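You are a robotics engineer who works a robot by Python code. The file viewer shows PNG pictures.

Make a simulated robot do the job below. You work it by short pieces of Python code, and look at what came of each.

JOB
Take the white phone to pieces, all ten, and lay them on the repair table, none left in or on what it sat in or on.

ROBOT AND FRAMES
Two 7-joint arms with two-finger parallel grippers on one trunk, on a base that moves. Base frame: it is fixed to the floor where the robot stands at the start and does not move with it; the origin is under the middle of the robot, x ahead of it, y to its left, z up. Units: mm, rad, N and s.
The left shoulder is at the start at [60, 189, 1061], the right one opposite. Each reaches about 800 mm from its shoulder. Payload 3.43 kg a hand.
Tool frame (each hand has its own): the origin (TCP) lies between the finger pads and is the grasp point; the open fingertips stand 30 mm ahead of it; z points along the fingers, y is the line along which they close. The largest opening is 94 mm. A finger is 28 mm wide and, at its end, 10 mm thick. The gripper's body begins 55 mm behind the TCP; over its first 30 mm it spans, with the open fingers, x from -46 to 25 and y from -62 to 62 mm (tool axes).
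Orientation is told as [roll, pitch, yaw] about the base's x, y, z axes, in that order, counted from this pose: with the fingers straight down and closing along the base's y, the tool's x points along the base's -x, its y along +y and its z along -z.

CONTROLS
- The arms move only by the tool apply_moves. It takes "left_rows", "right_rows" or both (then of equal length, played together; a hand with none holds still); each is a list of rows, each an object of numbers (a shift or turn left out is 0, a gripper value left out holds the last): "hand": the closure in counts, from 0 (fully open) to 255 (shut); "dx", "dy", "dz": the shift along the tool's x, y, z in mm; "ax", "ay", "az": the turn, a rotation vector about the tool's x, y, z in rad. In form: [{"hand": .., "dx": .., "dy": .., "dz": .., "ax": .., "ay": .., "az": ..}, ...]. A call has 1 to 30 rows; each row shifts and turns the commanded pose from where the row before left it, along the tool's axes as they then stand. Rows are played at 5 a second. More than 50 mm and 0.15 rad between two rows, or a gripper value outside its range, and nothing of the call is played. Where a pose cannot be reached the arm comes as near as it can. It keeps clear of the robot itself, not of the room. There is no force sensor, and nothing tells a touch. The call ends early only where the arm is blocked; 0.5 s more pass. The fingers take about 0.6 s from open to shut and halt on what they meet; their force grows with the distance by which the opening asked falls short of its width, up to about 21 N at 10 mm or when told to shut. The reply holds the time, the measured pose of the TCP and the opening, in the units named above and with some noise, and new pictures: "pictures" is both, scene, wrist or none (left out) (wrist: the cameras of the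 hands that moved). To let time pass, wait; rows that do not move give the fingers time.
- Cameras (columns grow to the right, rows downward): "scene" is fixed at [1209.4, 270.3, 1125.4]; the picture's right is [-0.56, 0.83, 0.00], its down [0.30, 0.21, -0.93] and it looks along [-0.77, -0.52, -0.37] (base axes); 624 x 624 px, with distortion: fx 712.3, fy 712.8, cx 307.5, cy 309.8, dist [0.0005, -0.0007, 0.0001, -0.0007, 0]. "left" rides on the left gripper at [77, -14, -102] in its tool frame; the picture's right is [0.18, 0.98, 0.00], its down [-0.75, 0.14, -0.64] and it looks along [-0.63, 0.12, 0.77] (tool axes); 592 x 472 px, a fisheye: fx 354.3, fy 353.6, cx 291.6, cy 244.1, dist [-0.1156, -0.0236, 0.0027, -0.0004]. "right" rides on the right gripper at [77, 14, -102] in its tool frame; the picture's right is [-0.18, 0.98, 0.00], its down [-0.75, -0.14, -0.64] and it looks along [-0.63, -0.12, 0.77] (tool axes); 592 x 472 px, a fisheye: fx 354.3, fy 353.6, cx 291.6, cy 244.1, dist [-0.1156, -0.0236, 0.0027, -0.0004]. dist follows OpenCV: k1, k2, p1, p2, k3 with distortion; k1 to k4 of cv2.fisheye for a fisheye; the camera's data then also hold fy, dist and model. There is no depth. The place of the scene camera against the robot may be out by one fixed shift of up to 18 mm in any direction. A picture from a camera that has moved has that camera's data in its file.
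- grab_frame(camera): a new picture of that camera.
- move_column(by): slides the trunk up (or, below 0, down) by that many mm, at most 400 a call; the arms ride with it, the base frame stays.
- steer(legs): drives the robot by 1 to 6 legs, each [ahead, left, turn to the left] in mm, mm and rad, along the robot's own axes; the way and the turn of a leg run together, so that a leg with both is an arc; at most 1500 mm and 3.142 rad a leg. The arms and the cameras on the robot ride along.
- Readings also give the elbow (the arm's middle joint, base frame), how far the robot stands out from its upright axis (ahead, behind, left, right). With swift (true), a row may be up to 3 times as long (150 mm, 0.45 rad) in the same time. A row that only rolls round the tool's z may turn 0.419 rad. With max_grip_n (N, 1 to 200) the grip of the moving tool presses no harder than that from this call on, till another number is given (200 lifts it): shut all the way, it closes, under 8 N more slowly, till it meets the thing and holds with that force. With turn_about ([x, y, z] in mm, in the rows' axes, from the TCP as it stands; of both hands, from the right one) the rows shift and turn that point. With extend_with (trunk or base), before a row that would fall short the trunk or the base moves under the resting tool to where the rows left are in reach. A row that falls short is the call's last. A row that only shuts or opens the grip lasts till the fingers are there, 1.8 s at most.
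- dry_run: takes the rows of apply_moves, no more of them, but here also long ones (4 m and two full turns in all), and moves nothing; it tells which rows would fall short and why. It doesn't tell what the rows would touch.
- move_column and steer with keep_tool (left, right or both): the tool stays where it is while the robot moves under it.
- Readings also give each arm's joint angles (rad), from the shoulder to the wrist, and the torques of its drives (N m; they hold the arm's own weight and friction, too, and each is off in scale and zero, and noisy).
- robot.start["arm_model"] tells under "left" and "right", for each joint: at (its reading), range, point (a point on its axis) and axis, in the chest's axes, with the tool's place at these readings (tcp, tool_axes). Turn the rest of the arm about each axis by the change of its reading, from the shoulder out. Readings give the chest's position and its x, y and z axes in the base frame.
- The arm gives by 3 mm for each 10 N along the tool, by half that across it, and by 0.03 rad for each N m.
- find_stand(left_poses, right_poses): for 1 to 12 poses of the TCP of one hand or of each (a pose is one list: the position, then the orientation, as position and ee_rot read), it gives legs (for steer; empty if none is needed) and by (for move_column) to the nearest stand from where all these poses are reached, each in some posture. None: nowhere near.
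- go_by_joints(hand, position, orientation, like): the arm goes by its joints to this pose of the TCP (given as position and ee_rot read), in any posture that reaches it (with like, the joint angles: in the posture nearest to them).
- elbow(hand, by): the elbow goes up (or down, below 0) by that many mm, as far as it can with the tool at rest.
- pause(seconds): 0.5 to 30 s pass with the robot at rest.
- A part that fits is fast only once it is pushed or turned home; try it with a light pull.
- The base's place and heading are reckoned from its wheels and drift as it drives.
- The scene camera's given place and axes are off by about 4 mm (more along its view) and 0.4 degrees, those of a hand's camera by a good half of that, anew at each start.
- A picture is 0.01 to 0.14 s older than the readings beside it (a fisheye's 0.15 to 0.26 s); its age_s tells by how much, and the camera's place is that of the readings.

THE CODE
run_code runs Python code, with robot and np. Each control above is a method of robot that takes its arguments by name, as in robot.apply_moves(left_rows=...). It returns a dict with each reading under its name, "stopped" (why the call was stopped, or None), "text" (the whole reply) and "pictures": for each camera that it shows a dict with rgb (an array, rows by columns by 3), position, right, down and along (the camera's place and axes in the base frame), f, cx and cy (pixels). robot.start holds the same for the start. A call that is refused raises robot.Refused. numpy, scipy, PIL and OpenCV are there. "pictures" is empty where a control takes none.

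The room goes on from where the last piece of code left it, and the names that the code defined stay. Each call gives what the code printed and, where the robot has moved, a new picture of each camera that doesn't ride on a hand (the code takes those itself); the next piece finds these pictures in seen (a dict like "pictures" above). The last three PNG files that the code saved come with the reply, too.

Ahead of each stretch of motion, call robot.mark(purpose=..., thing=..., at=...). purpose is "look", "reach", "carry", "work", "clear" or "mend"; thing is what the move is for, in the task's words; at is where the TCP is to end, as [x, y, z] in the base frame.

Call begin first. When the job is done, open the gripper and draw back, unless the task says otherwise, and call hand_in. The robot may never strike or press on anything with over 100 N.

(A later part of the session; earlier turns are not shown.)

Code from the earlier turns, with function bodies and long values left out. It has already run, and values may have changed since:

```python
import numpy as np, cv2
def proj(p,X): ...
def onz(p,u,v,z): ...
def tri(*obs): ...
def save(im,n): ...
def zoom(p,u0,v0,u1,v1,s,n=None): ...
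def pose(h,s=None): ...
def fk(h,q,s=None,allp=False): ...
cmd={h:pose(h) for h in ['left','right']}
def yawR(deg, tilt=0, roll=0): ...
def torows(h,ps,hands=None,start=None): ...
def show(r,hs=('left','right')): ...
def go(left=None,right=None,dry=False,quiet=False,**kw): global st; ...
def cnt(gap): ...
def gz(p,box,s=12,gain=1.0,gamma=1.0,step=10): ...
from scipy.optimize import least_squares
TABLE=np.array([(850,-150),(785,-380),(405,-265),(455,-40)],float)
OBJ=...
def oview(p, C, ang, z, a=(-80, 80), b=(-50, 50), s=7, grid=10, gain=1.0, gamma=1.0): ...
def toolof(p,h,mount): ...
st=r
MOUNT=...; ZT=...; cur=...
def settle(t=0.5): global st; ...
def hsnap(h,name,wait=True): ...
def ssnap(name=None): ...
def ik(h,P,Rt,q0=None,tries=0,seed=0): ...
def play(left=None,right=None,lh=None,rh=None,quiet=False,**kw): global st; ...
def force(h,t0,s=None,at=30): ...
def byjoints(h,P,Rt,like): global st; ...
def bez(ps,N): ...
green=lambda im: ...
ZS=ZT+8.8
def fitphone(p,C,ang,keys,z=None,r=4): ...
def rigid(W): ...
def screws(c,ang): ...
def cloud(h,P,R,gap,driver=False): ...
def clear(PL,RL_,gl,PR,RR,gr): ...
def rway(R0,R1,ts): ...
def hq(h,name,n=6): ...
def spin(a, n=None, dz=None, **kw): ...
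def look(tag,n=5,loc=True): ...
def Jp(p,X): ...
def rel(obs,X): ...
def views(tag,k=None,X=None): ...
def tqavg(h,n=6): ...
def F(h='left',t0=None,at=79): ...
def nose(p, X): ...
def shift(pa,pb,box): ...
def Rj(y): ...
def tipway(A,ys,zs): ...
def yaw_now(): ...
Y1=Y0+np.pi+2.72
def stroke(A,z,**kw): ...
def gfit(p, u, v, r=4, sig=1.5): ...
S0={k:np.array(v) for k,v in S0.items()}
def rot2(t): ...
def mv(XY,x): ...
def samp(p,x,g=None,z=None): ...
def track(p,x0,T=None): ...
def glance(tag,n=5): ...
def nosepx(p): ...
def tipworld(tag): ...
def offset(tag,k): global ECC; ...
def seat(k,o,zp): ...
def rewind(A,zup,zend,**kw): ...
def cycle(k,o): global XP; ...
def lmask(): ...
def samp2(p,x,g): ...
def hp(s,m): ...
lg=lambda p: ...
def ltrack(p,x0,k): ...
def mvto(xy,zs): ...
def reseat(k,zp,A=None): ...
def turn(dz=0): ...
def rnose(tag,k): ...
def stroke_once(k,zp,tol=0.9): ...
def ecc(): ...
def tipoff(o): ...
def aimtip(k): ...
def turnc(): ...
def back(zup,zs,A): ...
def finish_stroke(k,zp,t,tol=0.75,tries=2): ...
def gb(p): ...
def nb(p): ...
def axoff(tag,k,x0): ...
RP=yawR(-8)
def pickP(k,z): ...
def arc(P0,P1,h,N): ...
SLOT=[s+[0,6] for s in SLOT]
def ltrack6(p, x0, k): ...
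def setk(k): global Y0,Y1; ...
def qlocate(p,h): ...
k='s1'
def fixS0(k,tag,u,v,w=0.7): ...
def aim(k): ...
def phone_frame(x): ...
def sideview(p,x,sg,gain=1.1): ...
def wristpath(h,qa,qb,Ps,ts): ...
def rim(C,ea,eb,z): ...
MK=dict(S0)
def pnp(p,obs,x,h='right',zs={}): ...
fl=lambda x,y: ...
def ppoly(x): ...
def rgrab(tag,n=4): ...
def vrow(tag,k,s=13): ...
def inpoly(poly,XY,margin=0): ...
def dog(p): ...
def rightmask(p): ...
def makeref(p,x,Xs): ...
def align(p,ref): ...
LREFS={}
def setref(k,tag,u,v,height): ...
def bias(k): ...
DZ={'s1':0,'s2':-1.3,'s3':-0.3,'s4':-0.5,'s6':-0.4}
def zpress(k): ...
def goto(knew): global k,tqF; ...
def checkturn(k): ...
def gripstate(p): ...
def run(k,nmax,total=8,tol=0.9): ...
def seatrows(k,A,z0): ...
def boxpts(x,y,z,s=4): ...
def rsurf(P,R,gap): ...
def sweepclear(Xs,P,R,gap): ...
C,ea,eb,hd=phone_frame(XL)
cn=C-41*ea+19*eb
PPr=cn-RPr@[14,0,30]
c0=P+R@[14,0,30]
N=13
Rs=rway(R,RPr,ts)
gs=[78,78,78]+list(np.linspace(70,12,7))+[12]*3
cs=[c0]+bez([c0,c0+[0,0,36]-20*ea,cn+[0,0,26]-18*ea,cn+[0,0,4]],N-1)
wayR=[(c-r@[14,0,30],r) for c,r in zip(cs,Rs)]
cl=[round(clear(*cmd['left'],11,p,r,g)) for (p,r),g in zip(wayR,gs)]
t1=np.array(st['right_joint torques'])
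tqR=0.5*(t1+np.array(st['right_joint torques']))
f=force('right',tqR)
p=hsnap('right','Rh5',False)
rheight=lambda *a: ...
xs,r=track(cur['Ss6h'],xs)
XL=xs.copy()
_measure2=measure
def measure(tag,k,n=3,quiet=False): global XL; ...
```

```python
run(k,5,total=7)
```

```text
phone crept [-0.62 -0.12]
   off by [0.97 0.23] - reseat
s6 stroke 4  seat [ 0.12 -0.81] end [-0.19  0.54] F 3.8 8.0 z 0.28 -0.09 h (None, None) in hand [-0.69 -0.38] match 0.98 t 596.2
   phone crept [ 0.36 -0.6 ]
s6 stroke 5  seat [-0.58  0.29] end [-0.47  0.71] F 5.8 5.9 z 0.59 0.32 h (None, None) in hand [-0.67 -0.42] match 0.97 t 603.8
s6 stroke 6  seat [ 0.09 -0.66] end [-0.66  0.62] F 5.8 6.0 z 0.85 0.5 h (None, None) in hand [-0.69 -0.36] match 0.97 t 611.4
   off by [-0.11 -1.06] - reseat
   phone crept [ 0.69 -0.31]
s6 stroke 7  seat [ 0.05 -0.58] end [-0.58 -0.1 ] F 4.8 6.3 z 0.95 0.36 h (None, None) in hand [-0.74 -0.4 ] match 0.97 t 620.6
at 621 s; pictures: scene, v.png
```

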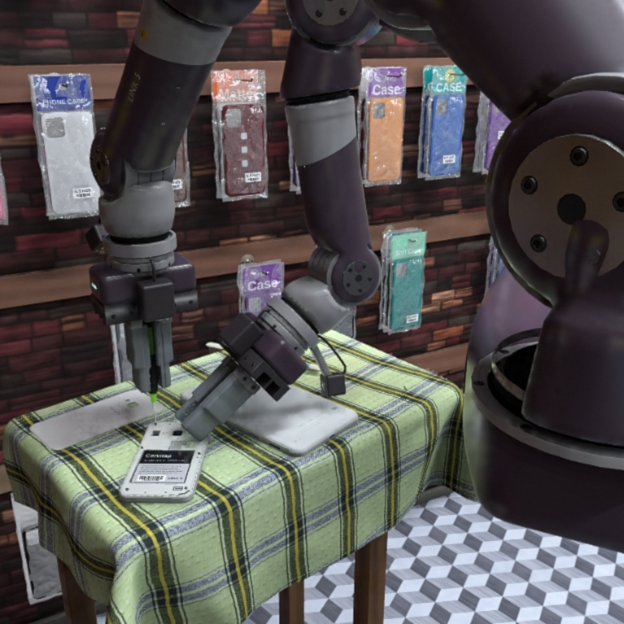

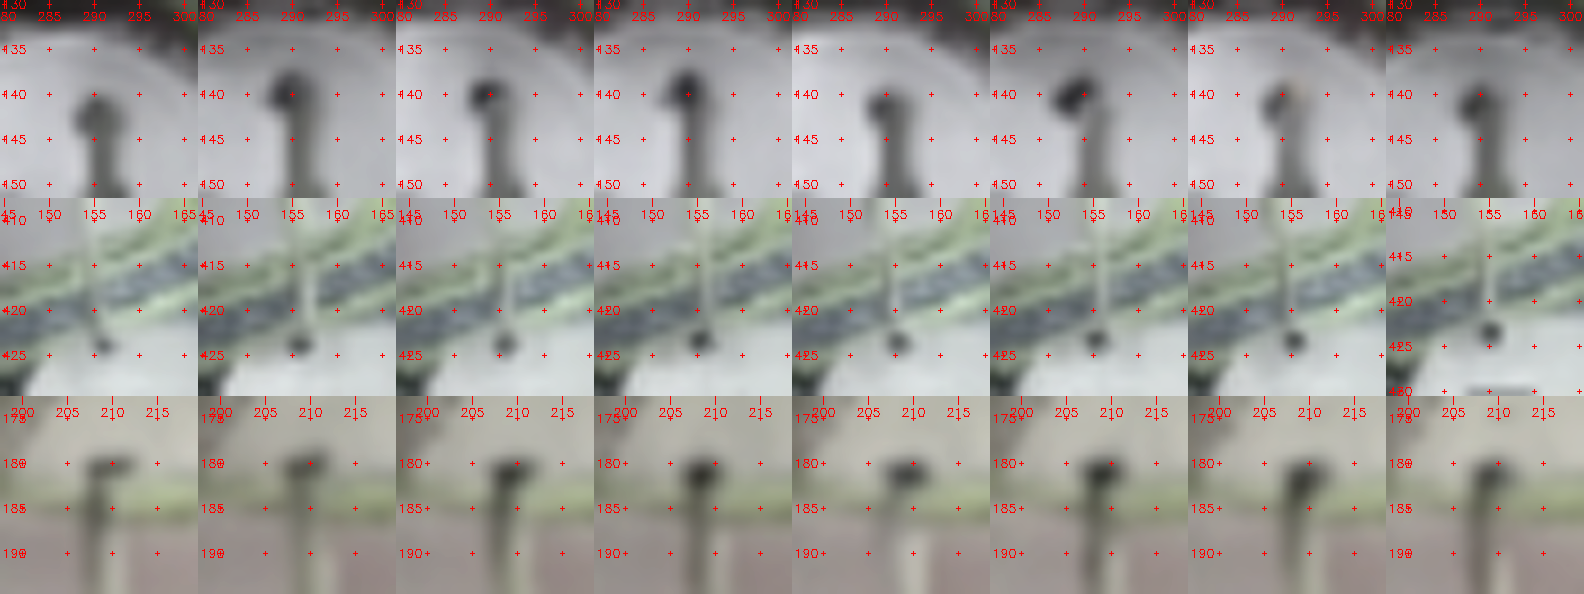

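```python
print(tri((cur['Ls1h'],59,60),(cur['Ls2h'],66,68.5),(cur['Ls3h'],34,107)),tri((cur['Ls1h'],94,82.5),(cur['Ls2h'],101,100),(cur['Ls3h'],66,125)))
C,ea,eb,hd=phone_frame(XL)
PLW=np.array([985,-165,850.]); RLW=yawR(hd-90); N=16
lp=bez([cmd['left'][0],cmd['left'][0]+[0,0,45],np.array([860,-235,860.]),PLW],N); ys=Y1+(np.radians(hd-90)-Y1)*np.clip((np.arange(1,N+1)-1)/(N-1),0,1)
wayL=[(p,Rj(y)) for p,y in zip(lp,ys)]
# right: lift off the phone, then by joints to upright
P,R=cmd['right']; qr=np.array(st['right_joint angles'])
P6h=pickP('s6',ZS+45); e,q6=ik('right',P6h,RP,[-0.45,0.85,0.3,1.4,0,0.6,-0.85]); print(e,q6.round(2))
qm=qr+(q6-qr)*0.38; Pm=np.array([700,-205,815.]); qm=wristpath('right',qm,qm,[Pm],[0])[0]; Pm,Rm_=fk('right',qm); print(qm.round(2))
Ps=[P+[0,0,4],P+[0,0,8]]+[P+[0,0,8]]*6+bez([P+[0,0,8],P+[0,0,35],Pm],N-8); Rs=[R]*8+rway(R,Rm_,np.arange(1,N-7)/(N-8)); wayR=list(zip(Ps,Rs))
print([round(clear(a,b,11,c,d,12)) for (a,b),(c,d) in zip(wayL,wayR)]); print([round(cloud('right',c,d,12)[:,2].min()) for c,d in wayR])
for t in np.linspace(0,1,6):
    P_,R_=fk('right',qm+(q6-qm)*t); print(P_.round(),cloud('right',P_,R_,12)[:,2].min().round())
print(robot.dry_run(left_rows=torows('left',wayL),right_rows=torows('right',wayR))['text'])
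print([round(clear(PLW,RLW,11,pickP(kk,ZS+z),RP,10)) for kk in('s1','s2') for z in(0,30)])
print([round(float(np.linalg.norm([r['ax'],r['ay'],r['az']])),2) for r in torows('left',wayL)])
```

```text
(array([1141.4, -140. ,  534.9]), array([1.7, 1.2, 1. ])) (array([1053.5, -102.1,  544.7]), array([2.2, 1.5, 0.8]))
4.3454290345797754e-06 [-0.44  0.88  0.24  1.32  0.    0.7  -0.86]
[-0.36  0.62  0.35  2.02 -0.4  -0.38 -0.4 ]
[20, 23, 29, 29, 34, 44, 58, 74, 94, 115, 121, 131, 140, 153, 172, 186]
[740, 744, 744, 744, 744, 744, 744, 744, 746, 751, 757, 763, 769, 773, 777, 779]
[ 700. -205.  815.] 779.0
[ 700. -230.  806.] 770.0
[ 704. -247.  801.] 766.0
[ 712. -257.  801.] 767.0
[ 724. -260.  805.] 773.0
[ 741. -257.  814.] 784.0
every row is in reach
[64, 52, 29, 29]
[0.0, 0.14, 0.14, 0.14, 0.14, 0.14, 0.14, 0.14, 0.14, 0.14, 0.14, 0.14, 0.14, 0.14, 0.14, 0.14]
at 621 s; pictures: scene
```

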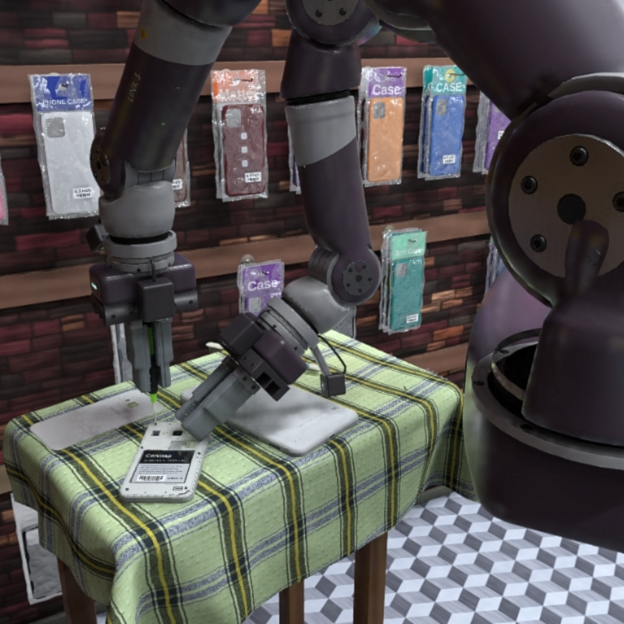

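```python
Ps=[P]*5+bez([P,P+[0,0,40],Pm],N-5); Rs=[R]*5+rway(R,Rm_,np.clip((np.arange(1,N-4)-2)/(N-7),0,1)); wayR=list(zip(Ps,Rs))
cl=[round(clear(a,b,11,c,d,12)) for (a,b),(c,d) in zip(wayL,wayR)]; print(cl); assert min(cl)>18
assert robot.dry_run(left_rows=torows('left',wayL),right_rows=torows('right',wayR))['text'].startswith('every')
robot.mark(purpose='reach',thing='loose screws',at=[float(x) for x in pickP('s6',ZS)])
play(left=wayL,right=wayR,rh=[cnt(10)]*N)
byjoints('right',P6h,RP,q6)
ssnap('Sr0'); hq('scene','Sr0',4); xs,r=track(cur['Sr0'],XL); xs,r=track(cur['Sr0'],xs); print(XL,xs); XL=xs.copy()
OBJ['phone3']=ppoly(XL); OBJ0_=dict(OBJ)
def hoverlook(k,tag):
    p=hsnap('right',tag); hq('right',tag,6); cur[tag]=p=qlocate(cur[tag],'right'); Pr,Rr=toolof(p,'right',MOUNT['right'])
    X=np.r_[mv(S0[k],XL),ZS+0.8]; u,v=proj(p,X); uv,a,s=gfit(p,u,v,6,2.0)
    print('located',p['nloc'],(Pr-cmd['right'][0]).round(2),'predicted',round(u,1),round(v,1),'blob',uv.round(1),round(a),s.round(1),'in tool',(Rr.T@(onz(p,*uv,ZS+0.8)-Pr)).round(2))
    save(gz(p,(254,128,314,180),16,1.5,1.0,5),'b.png'); save(zoom(p,0,0,592,472,2),'a.png'); return p,uv
go(right=[dict(P=pickP('s6',ZS+7),n=4,ease=True)],quiet=True)
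p,uv=hoverlook('s6','Rq6')
```

```text
[23, 28, 29, 29, 34, 44, 58, 74, 91, 106, 115, 126, 137, 152, 171, 186]
t 624.4 stopped None {"left joints allow a turn about the tool's z of": [3.142, -2.793], "right joints allow a turn about the tool's z of": [3.316, -4.538]}
left [ 984.5 -165.9  851.4] [0.002, 0.0, -1.027] gap 11.1 err [-0.5 -0.9  1.4] [-0.002 -0.     0.005] q [0.213, 0.398, 0.595, 1.592, -0.005, 0.557, 0.202] tq [-0.02, -11.37, -9.37, -3.21, -0.01, 0.03, 0.11]
right [ 701.2 -203.6  814.6] [-0.274, -0.448, -0.212] gap 9.1 err [ 1.2  1.5 -0.3] [-0.    -0.001  0.005] q [-0.361, 0.634, 0.312, 2.053, -0.384, -0.387, -0.408] tq [0.03, -7.96, -6.39, -2.44, 0.09, -0.84, 0.05]
t 626.1 stopped None {}
right [ 743.5 -256.6  816.6] [-0.002, -0.004, -0.14] gap 9.1 err [2.6 0.2 3.1] [ 0.002 -0.004  0.   ] q [-0.443, 0.913, 0.126, 1.408, 0.002, 0.688, -0.855] tq [0.21, -9.12, -6.66, -3.28, 0.12, 0.19, 0.02]
[-1.20391348 -4.71927957  0.2331493 ] [-1.04625275 -4.78311237  0.2312966 ]
located 43 [-0.83  0.79  0.13] predicted 282.0 157.1 blob [283.1 156.4] 67 [2.2 2. ] in tool [ 9.57 -0.17 36.35]
at 629 s; pictures: scene, b.png, a.png
```

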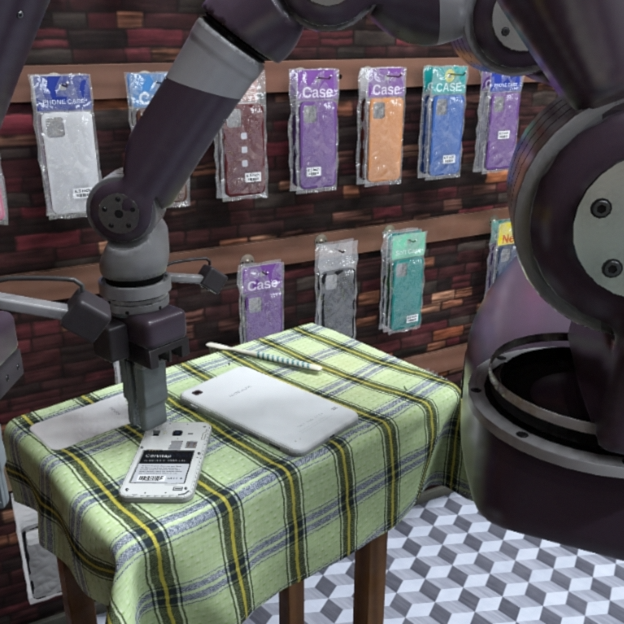

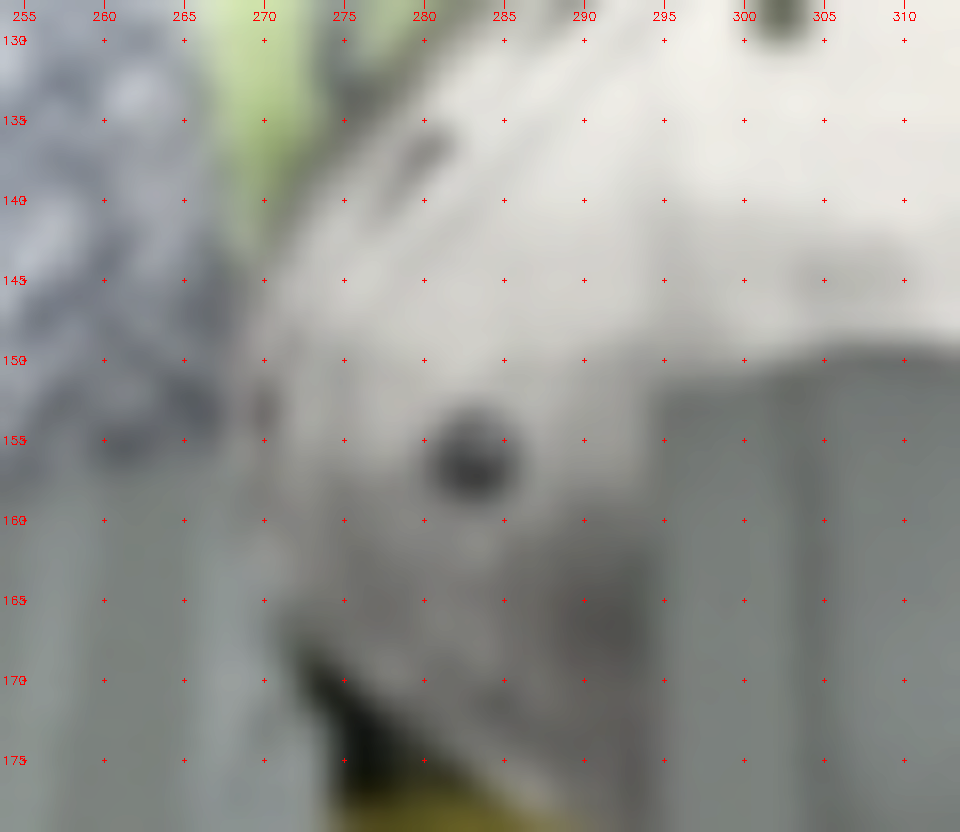

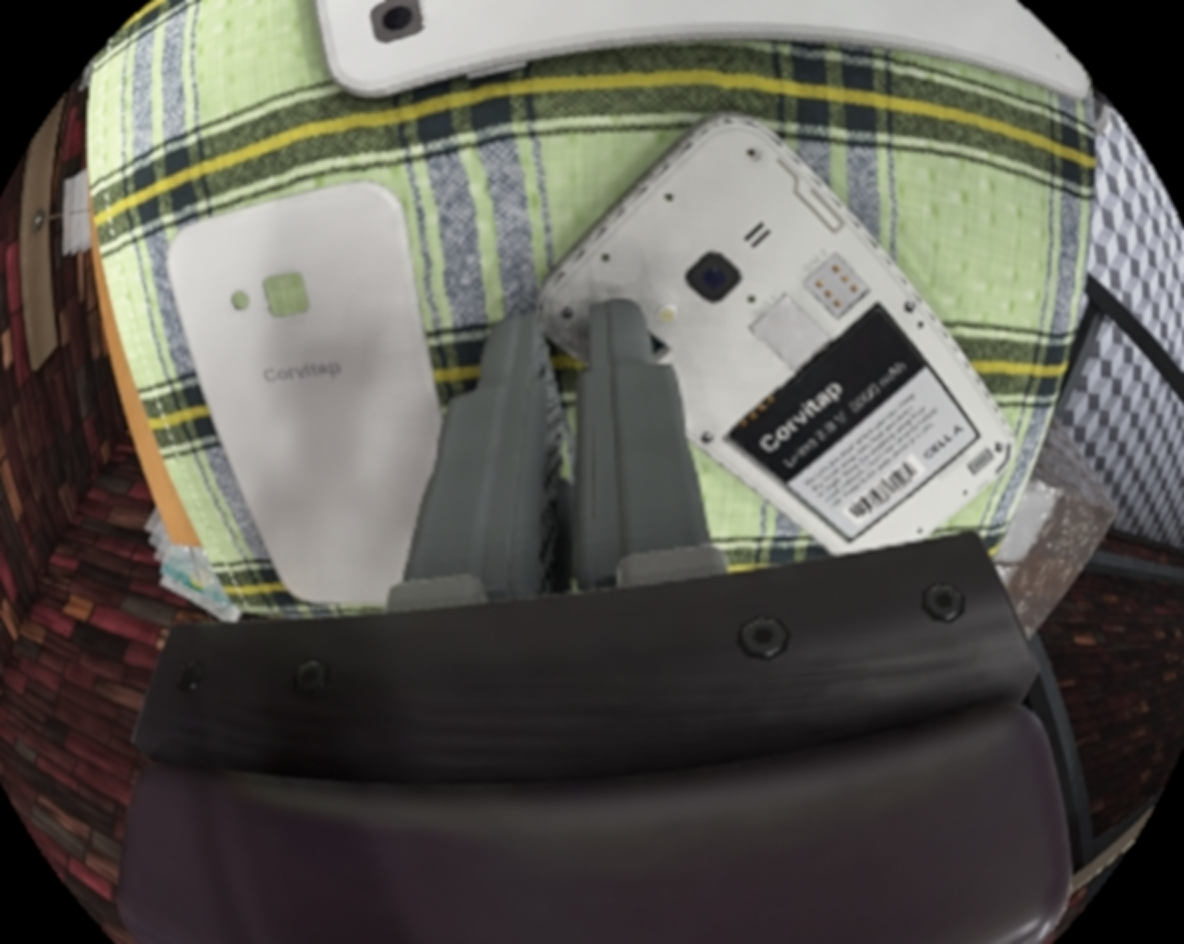

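```python
import inspect
p,uv=hoverlook('s6','h6b')
s=ssnap('Sx'); save(zoom(s,0,0,624,624,1.5),'c.png')
show(st)
```

```text
located 43 [-0.83  0.79  0.13] predicted 282.0 157.1 blob [283.3 156.3] 70 [2.3 2.1] in tool [ 9.62 -0.08 36.34]
t 629.0 stopped None {}
left [ 986.  -166.   850.8] [0.002, 0.002, -1.025] gap 11.1 err [ 1.  -1.   0.8] [-0.002  0.002  0.003] q [0.215, 0.403, 0.567, 1.611, -0.003, 0.559, 0.202] tq [0.11, -11.54, -9.15, -2.87, 0.04, 0.02, 0.07]
right [ 740.6 -257.   775.8] [0.002, 0.003, -0.139] gap 9.1 err [-0.4 -0.2  0.3] [-0.002  0.003 -0.001] q [-0.442, 0.998, 0.15, 1.365, 0.0, 0.628, -0.857] tq [-0.02, -10.93, -7.9, -4.02, 0.04, -0.02, 0.05]
at 629 s; pictures: scene, b.png, a.png, c.png
```

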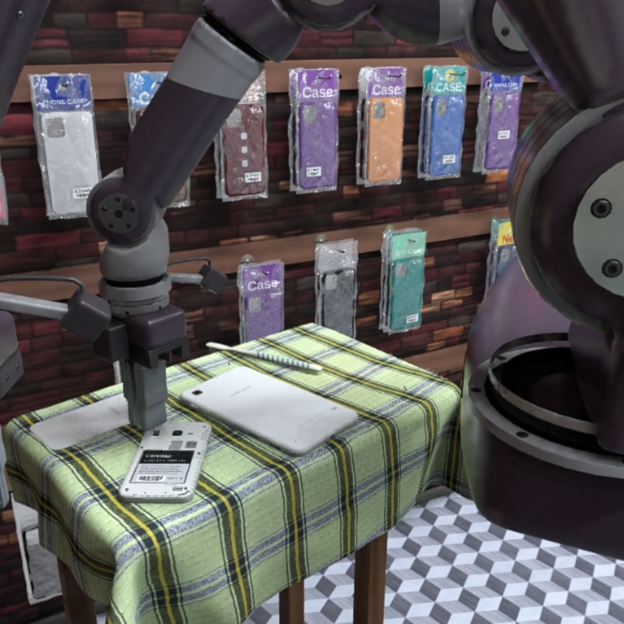

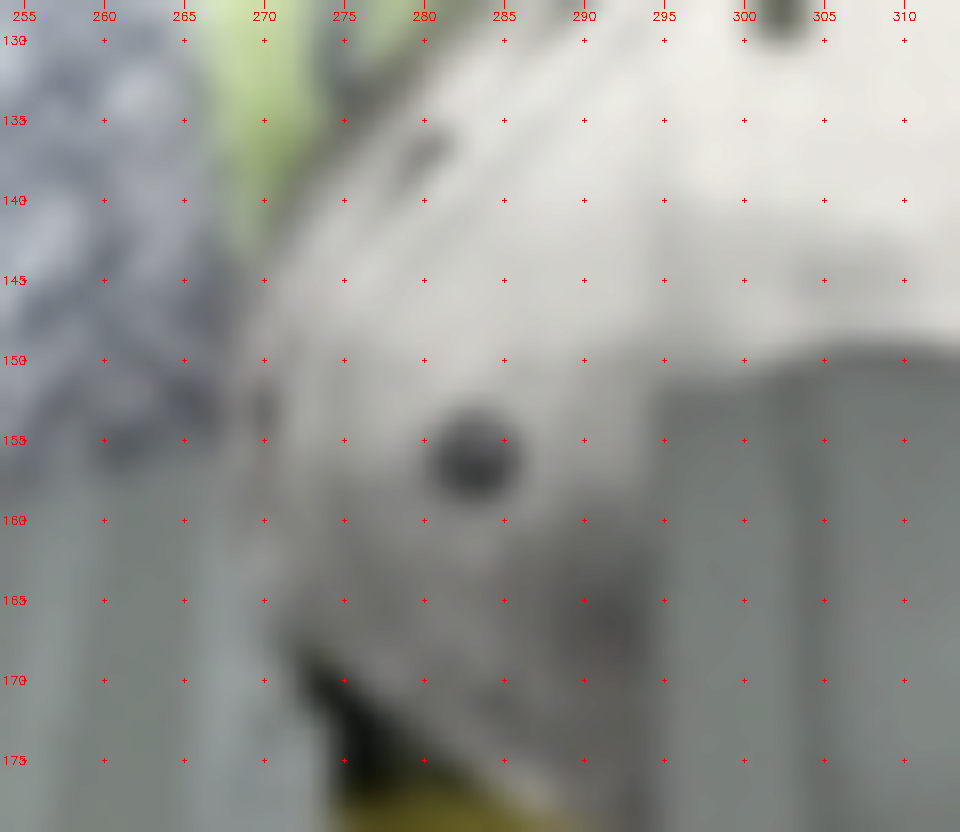

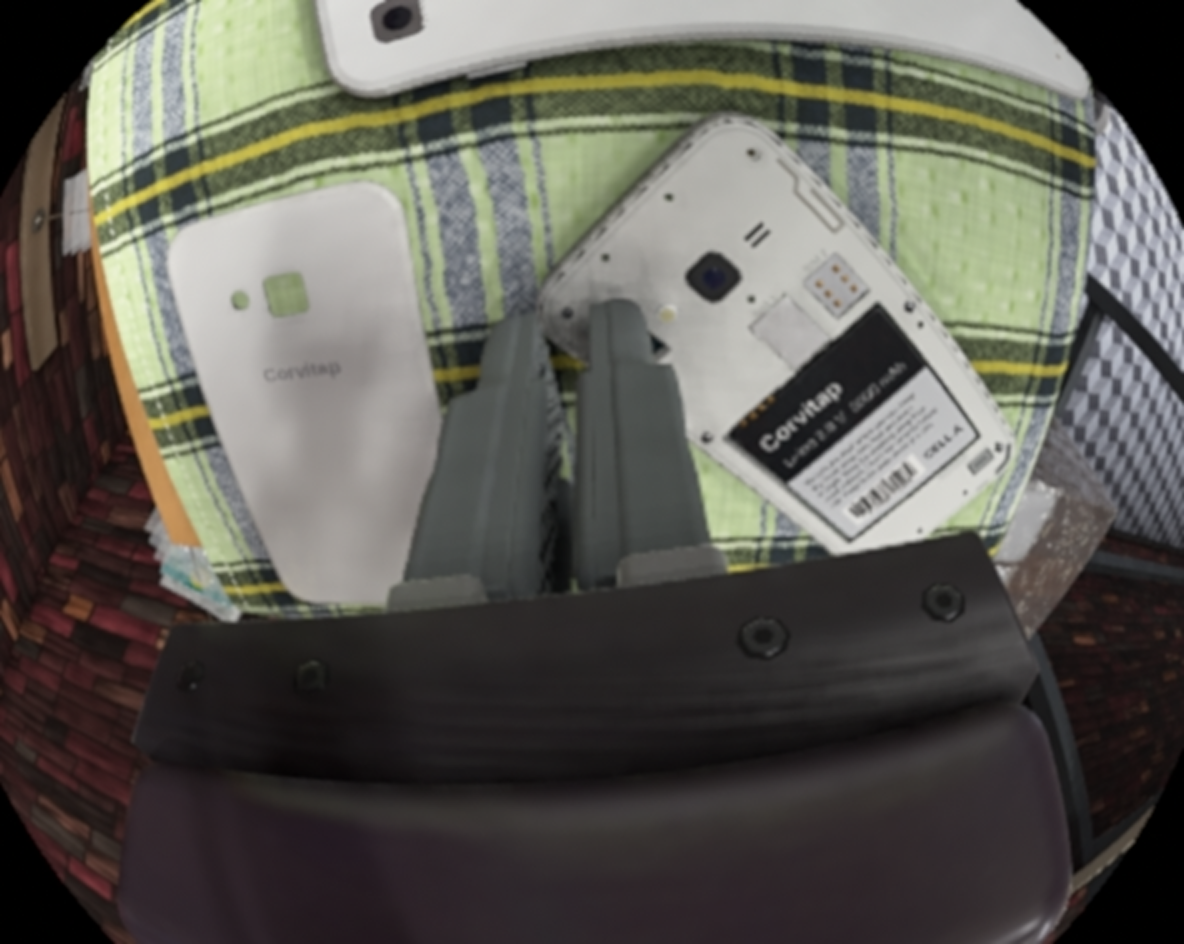

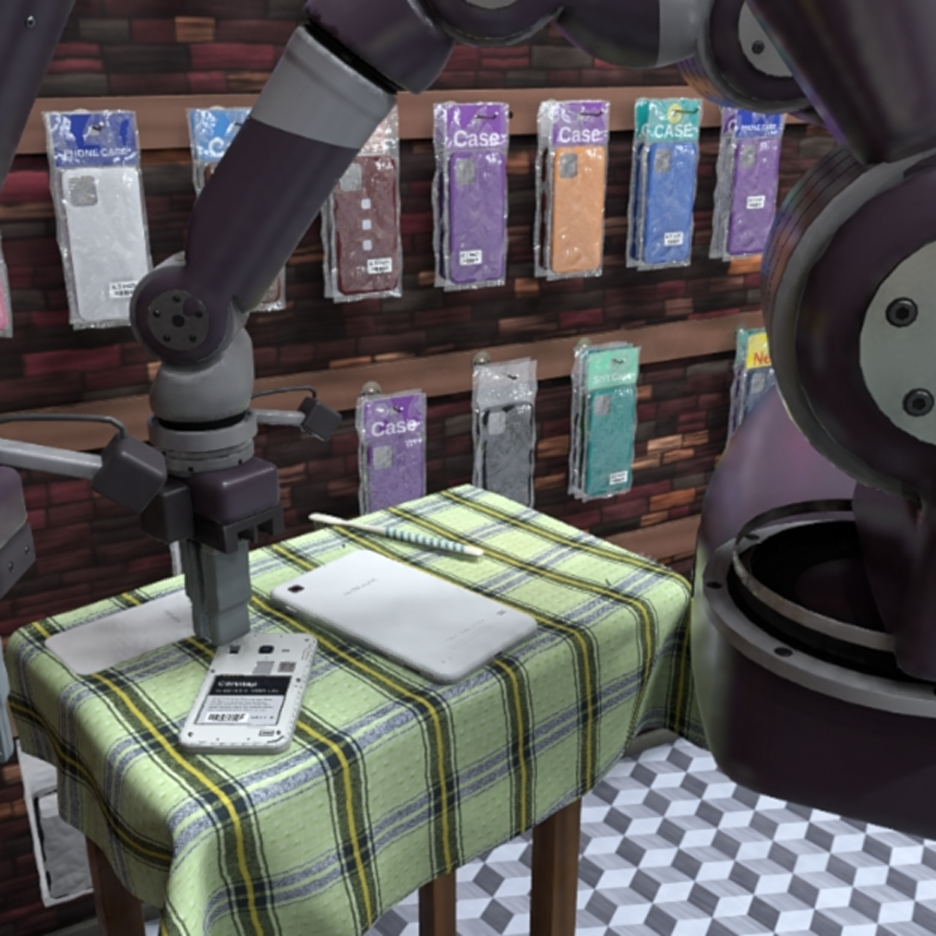

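```python
def pickdown(k,dz=-0.9,dy=0.0,dx=0.0):
    robot.mark(purpose='reach',thing='screw',at=list(map(float,pickP(k,ZS+dz))))
    tq0=np.array(st['right_joint torques'])
    P=pickP(k,ZS+dz)+dy*RP[:,1]+dx*RP[:,0]
    go(right=[dict(P=P+[0,0,2.5],R=RP,hand=cnt(7.5),n=2),dict(P=P,R=RP,n=2)],quiet=True,max_grip_n=10)
    print('force',force('right',tq0),'pos err',(pose('right',st)[0]-cmd['right'][0]).round(1))
    return tq0
tq0=pickdown('s6')
p=hsnap('right','d6'); p=hq('right','d6',4); cur['d6']=p=qlocate(p,'right'); Pr,Rr=toolof(p,'right',MOUNT['right']); print(p['nloc'],(Pr-cmd['right'][0]).round(2),'tips',Pr[2]-30-ZS, force('right',tq0))
save(gz(p,(254,128,314,180),16,1.5,1.0,5),'b.png')
```

```text
force [ 0.5 -0.1 -0.5] pos err [-2.2 -0.4  1. ]
45 [-1.25  1.41  1.48] tips 0.5782217551266058 [-0.  -0.  -0.3]
at 631 s; pictures: scene, b.png
```

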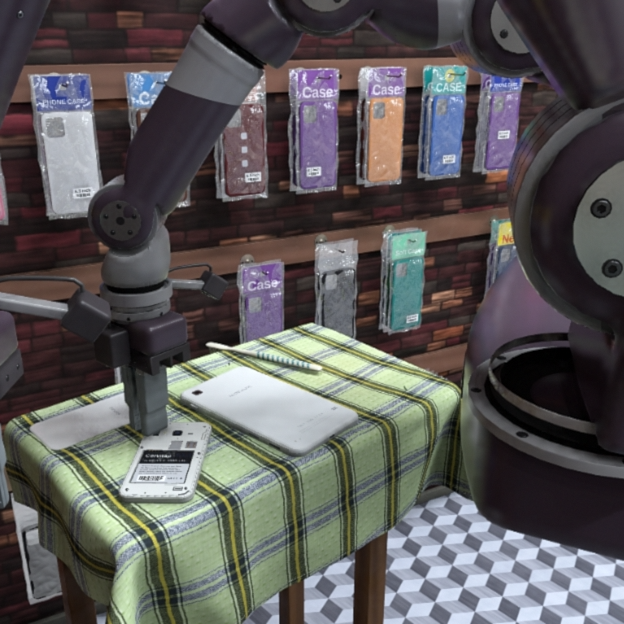

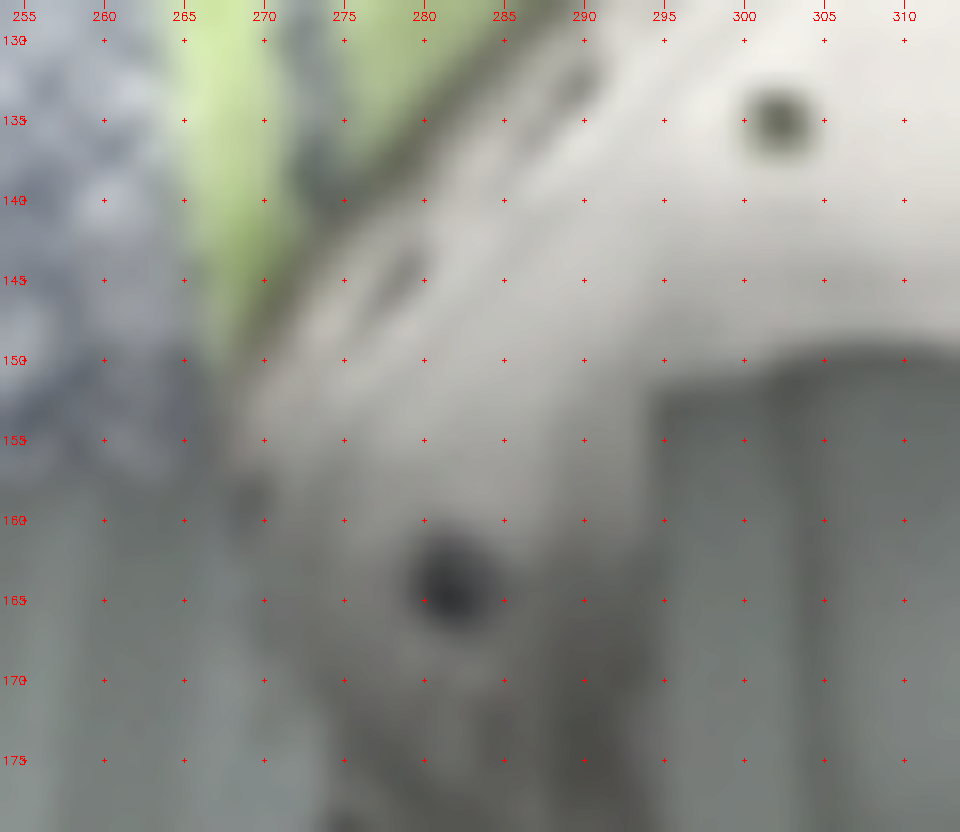

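```python
def pinchlift(k,tag,dz=-0.7):
    P=cmd['right'][0]+[0,0,dz]
    go(right=[dict(P=P,R=RP,n=1),dict(P=P,R=RP,hand=255,n=1,ramp=False)],quiet=True,max_grip_n=10)
    print('gap',st['right_finger_gap'],'force',force('right',tq0))
    robot.mark(purpose='carry',thing='screw',at=list(map(float,P+[0,0,7])))
    go(right=[dict(P=P+[0,0,7],R=RP,n=3)],quiet=True)
    p=hsnap('right',tag); p=hq('right',tag,4); cur[tag]=p=qlocate(p,'right'); Pr,Rr=toolof(p,'right',MOUNT['right'])
    print('gap',st['right_finger_gap'],p['nloc'],(Pr-cmd['right'][0]).round(2),'tips',(Pr[2]-30-ZS).round(2), force('right',tq0))
    save(gz(p,(254,128,314,180),16,1.5,1.0,5),'b.png'); save(zoom(p,0,0,592,472,2),'a.png'); return p
p=pinchlift('s6','l6')
```

```text
gap 0.0 force [ 0.3 -0.5 -2.4]
gap 0.0 37 [-0.39  0.12 -0.6 ] tips 4.8 [0.1 0.  0.1]
at 633 s; pictures: scene, b.png, a.png
```

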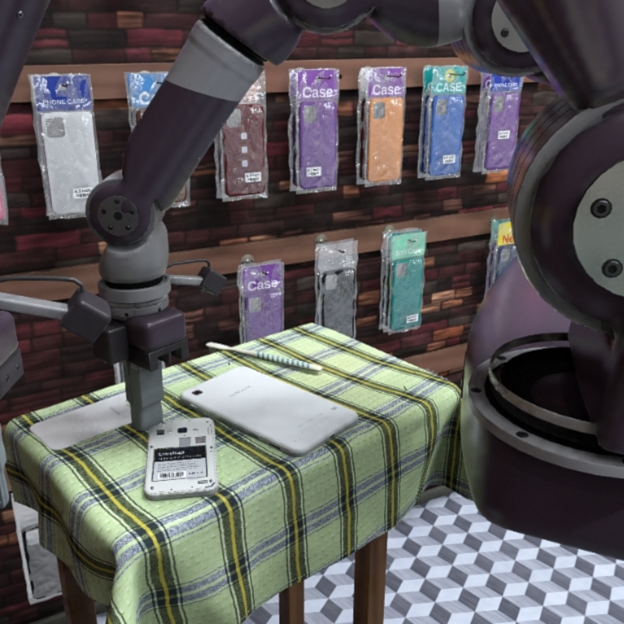

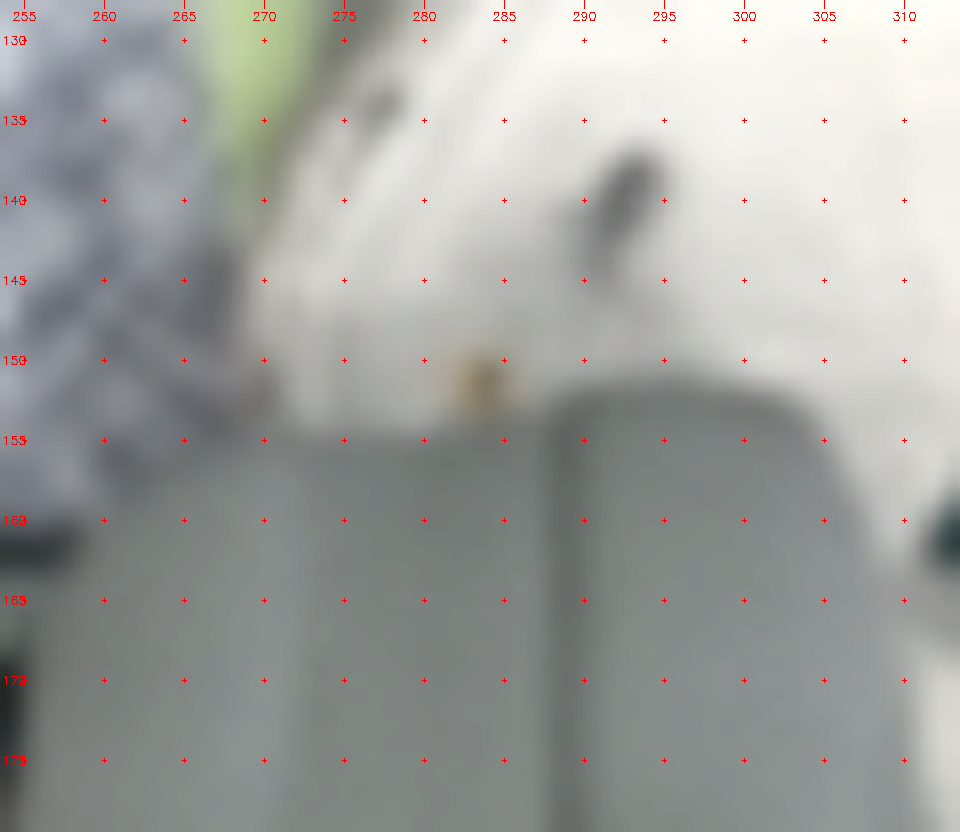

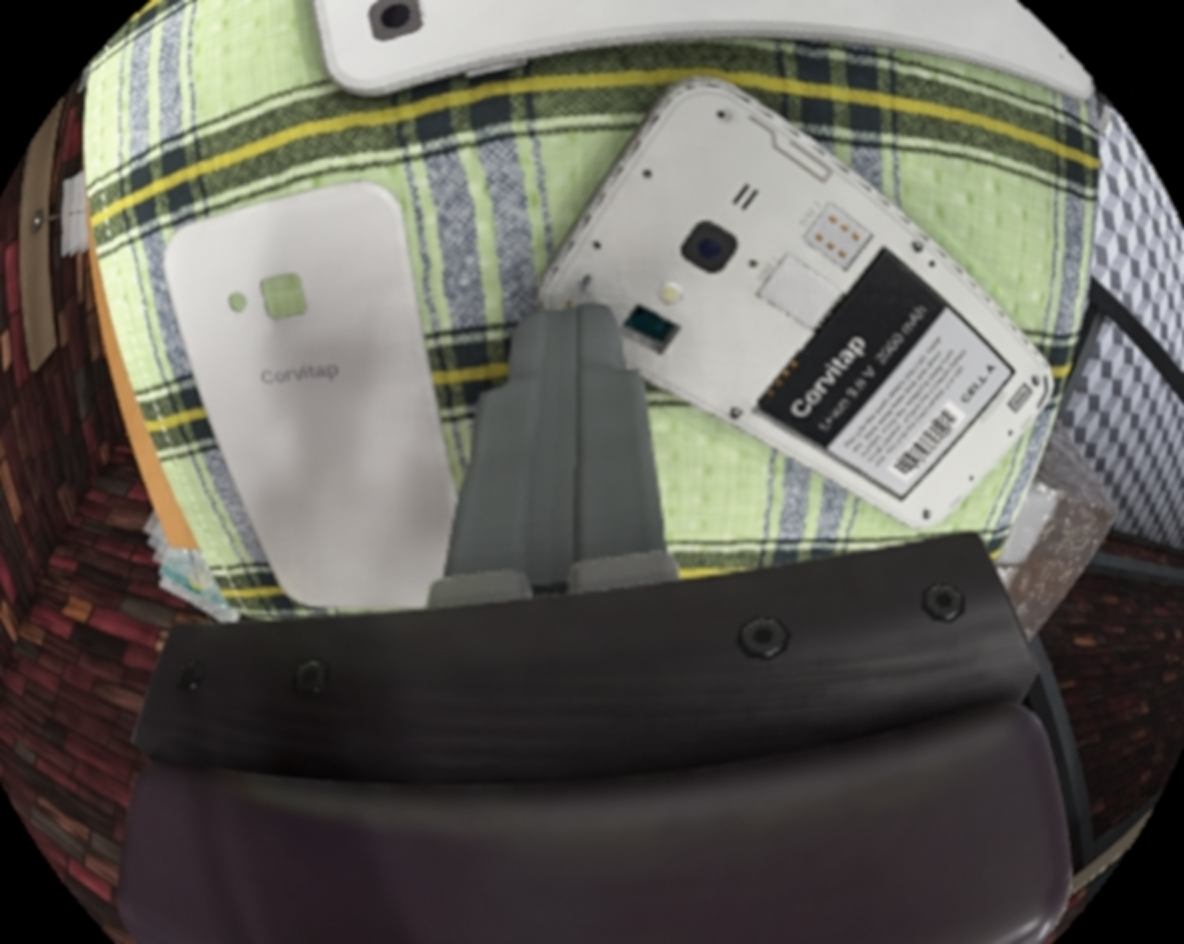

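```python
print(MK, S0)
p=hq('right','l6',12)
save(gz(p,(260,110,330,170),14,1.2,1.0,5),'b.png')
save(gz(p,(330,30,540,280),4,1.0,1.0,20),'a.png')
s=ssnap('Sx'); save(gz(s,(110,390,240,520),7,1,1,10),'c.png')
```

```text
{'s1': array([ 813.26532044, -153.39647887]), 's2': array([ 833.05, -203.25]), 's3': array([ 756.85, -169.1 ]), 's4': array([ 765.95, -229.  ]), 's5': array([ 707.6, -188.3]), 's6': array([ 720.4, -240.4]), 'h4': array([ 708.65132054, -208.45933879]), 'h5': array([ 714.08041743, -226.46280809]), 'h3': array([ 737.87455069, -203.90600818])} {'s1': array([ 813.26532044, -153.39647887]), 's2': array([ 833.05, -203.25]), 's3': array([ 756.85, -169.1 ]), 's4': array([ 765.95, -229.  ]), 's5': array([ 707.6, -188.3]), 's6': array([ 720.4, -240.4])}
at 633 s; pictures: b.png, a.png, c.png
```

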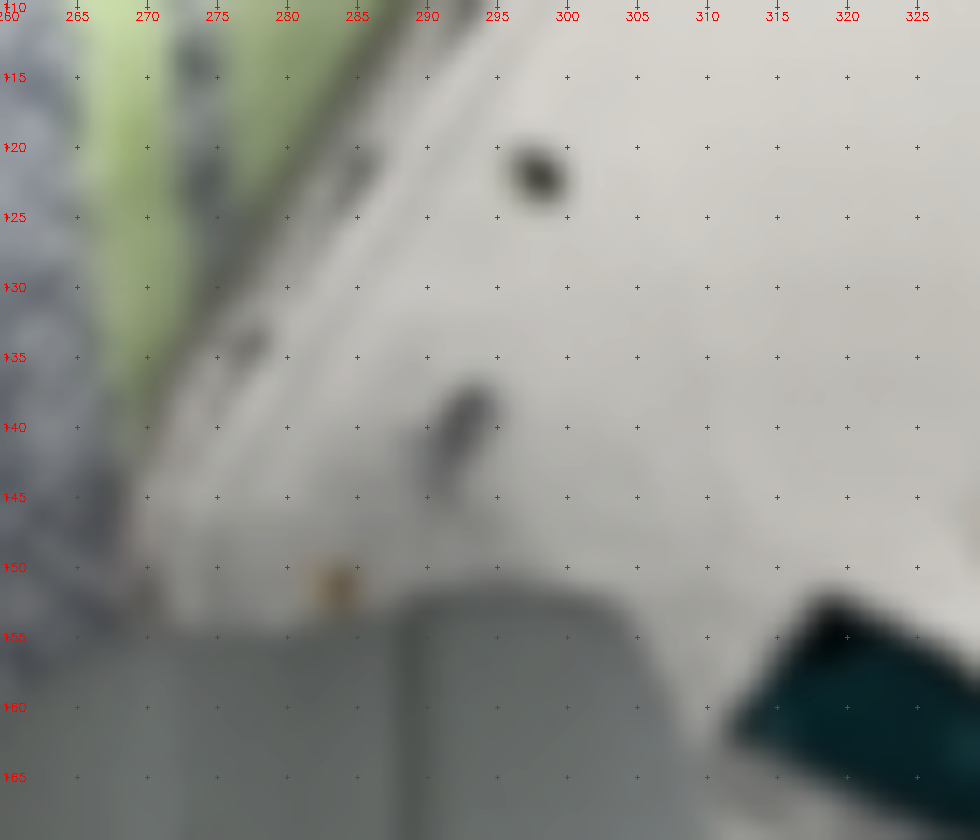

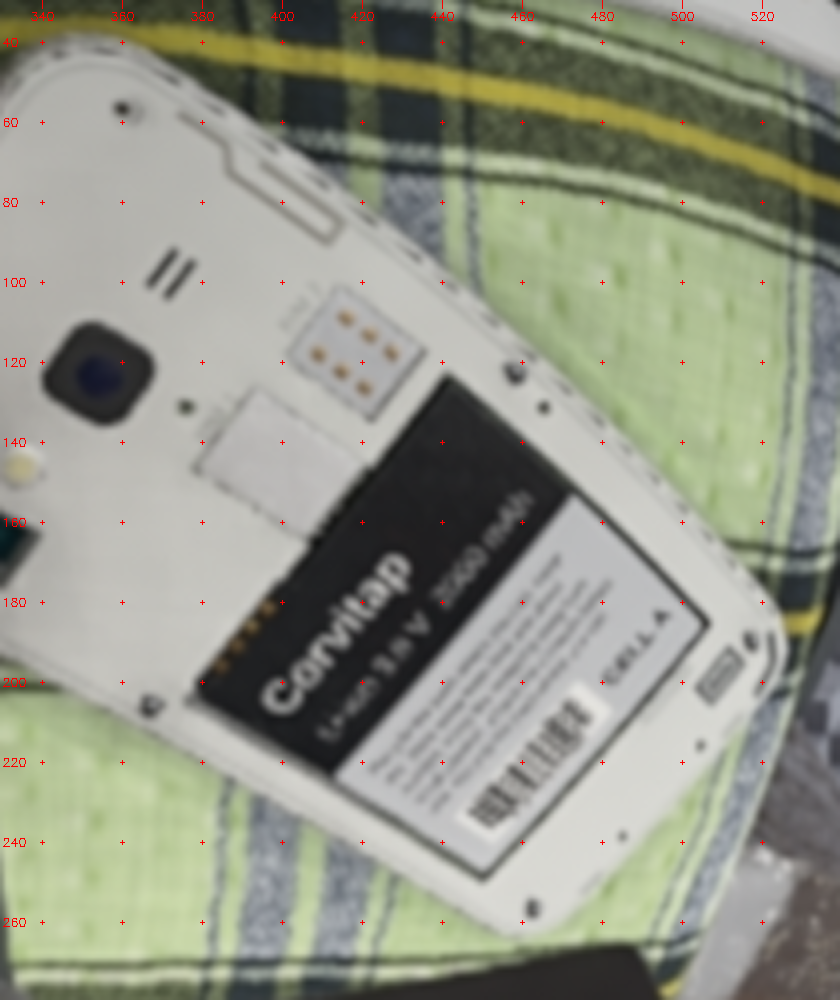

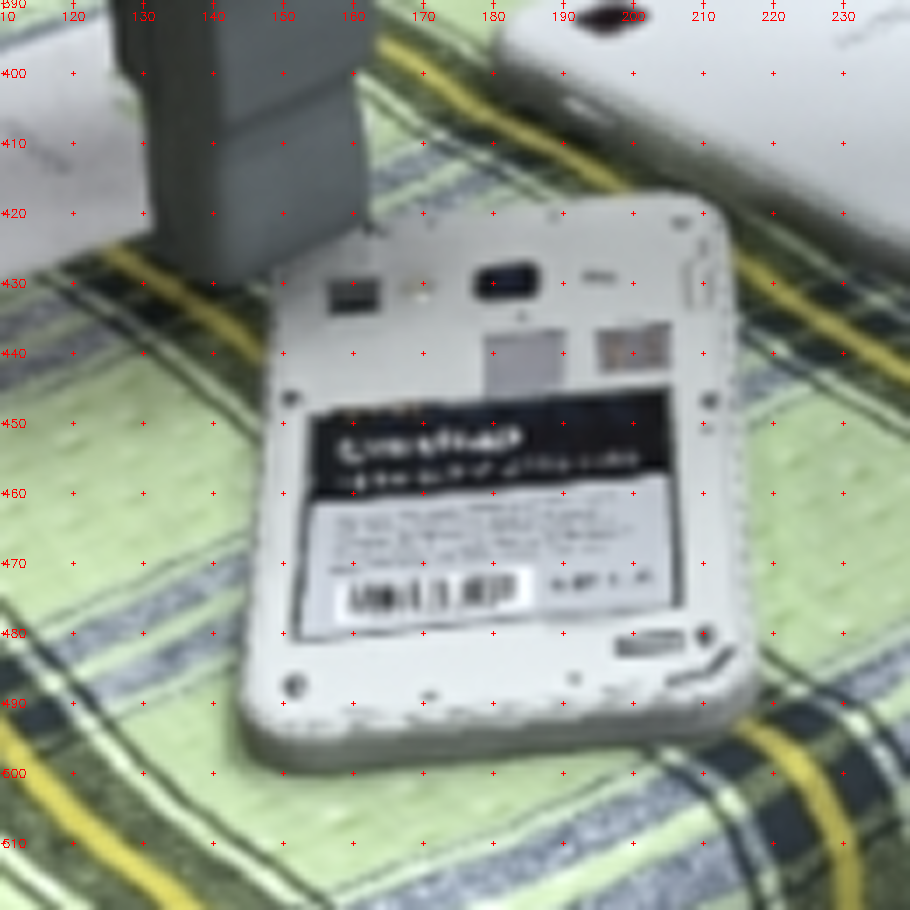

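```python
print(OBJ.keys(), TABLE)
p=cur['l6']
obs={'s6':(283.5,151.5),'h5':(297.8,122.1),'h4':(323.5,86.8),'s5':(361.5,57.2),'h3':(376,131.2)}
W={k:onz(p,*v,ZS)[:2] for k,v in obs.items()}
for k,v in {'s4':(367,206),'s3':(458,122.5),'s2':(462.5,256.5),'s1':(517,189.5)}.items(): W[k]=onz(p,*v,ZS+1.0)[:2]
f=lambda x:np.concatenate([mv(MK[k],x)-W[k] for k in W])
s_=least_squares(f,XL+[0,0,0.2]); print(s_.x,np.round(s_.fun,1)); XH=s_.x
x1,e=track(cur['Sx'],XH); x1,e=track(cur['Sx'],x1); print(x1,e, phone_frame(x1))
print('hole moved',W['s6']-mv(S0['s6'],XL))
A=onz(p,293.8,137.5,ZS+1.0); B=onz(p,290.3,144.5,ZS+1.0); print(A,B,np.linalg.norm(A-B),np.degrees(np.arctan2(*(A-B)[1::-1])))
```

```text
dict_keys(['phone', 'tablet', 'tools', 'cover', 'phone2', 'phone3']) [[ 850. -150.]
 [ 785. -380.]
 [ 405. -265.]
 [ 455.  -40.]]
[-13.69556348   1.6450968    0.40660993] [ 0.  -0.5 -0.3 -0.1 -0.4 -0.2 -0.5 -0.4 -0.3 -0.1 -0.   0.   0.1  0.2
  0.8  0.5  0.6  0.5]
[-12.71302931   1.82393402   0.40864621] 0.019649267196655273 (array([ 757.51023935, -194.38835847,  738.54293718]), array([0.74879722, 0.66279915, 0.        ]), array([-0.66279915,  0.74879722,  0.        ]), np.float64(41.513703191859236))
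hole moved [-2.6208065   1.13676393]
[ 722.95263185 -247.98446977  739.54293718] [ 725.5619926  -250.36097175  739.54293718] 3.529380277849339 137.67398788459042
at 633 s; pictures: none, as the robot has not moved
```

```python
XL=0.5*(x1+XH); print(XL,phone_frame(XL))
im=oview(cur['Sx'],(640,-210),0,ZT,a=(-250,230),b=(-190,190),s=2.4,grid=20)
def w2i(X): return (int((X[0]-640+250)*2.4),int((190-(X[1]+210))*2.4))
for S in SLOT: cv2.circle(im,w2i(S),4,(255,0,255),1)
save(im,'a.png')
im=oview(cur['S'],(640,-210),0,ZT,a=(-250,230),b=(-190,190),s=2.4,grid=20)
for S in SLOT: cv2.circle(im,w2i(S),4,(255,0,255),1)
for k in ['tablet','tools','cover']: print(k,OBJ[k])
save(im,'b.png')
```

```text
[-13.20429639   1.73451541   0.40762807] (array([ 757.01895963, -194.47800439,  738.54293718]), array([0.74947166, 0.66203643, 0.        ]), array([-0.66203643,  0.74947166,  0.        ]), np.float64(41.45536791585495))
tablet [[ 695.  -85.]
 [ 672. -283.]
 [ 553. -270.]
 [ 578.  -72.]]
tools [[ 570. -110.]
 [ 545. -265.]
 [ 535. -365.]
 [ 505. -365.]
 [ 495. -170.]
 [ 545. -110.]]
cover [[ 690. -272.]
 [ 828. -312.]
 [ 806. -390.]
 [ 668. -350.]]
at 633 s; pictures: a.png, b.png
```

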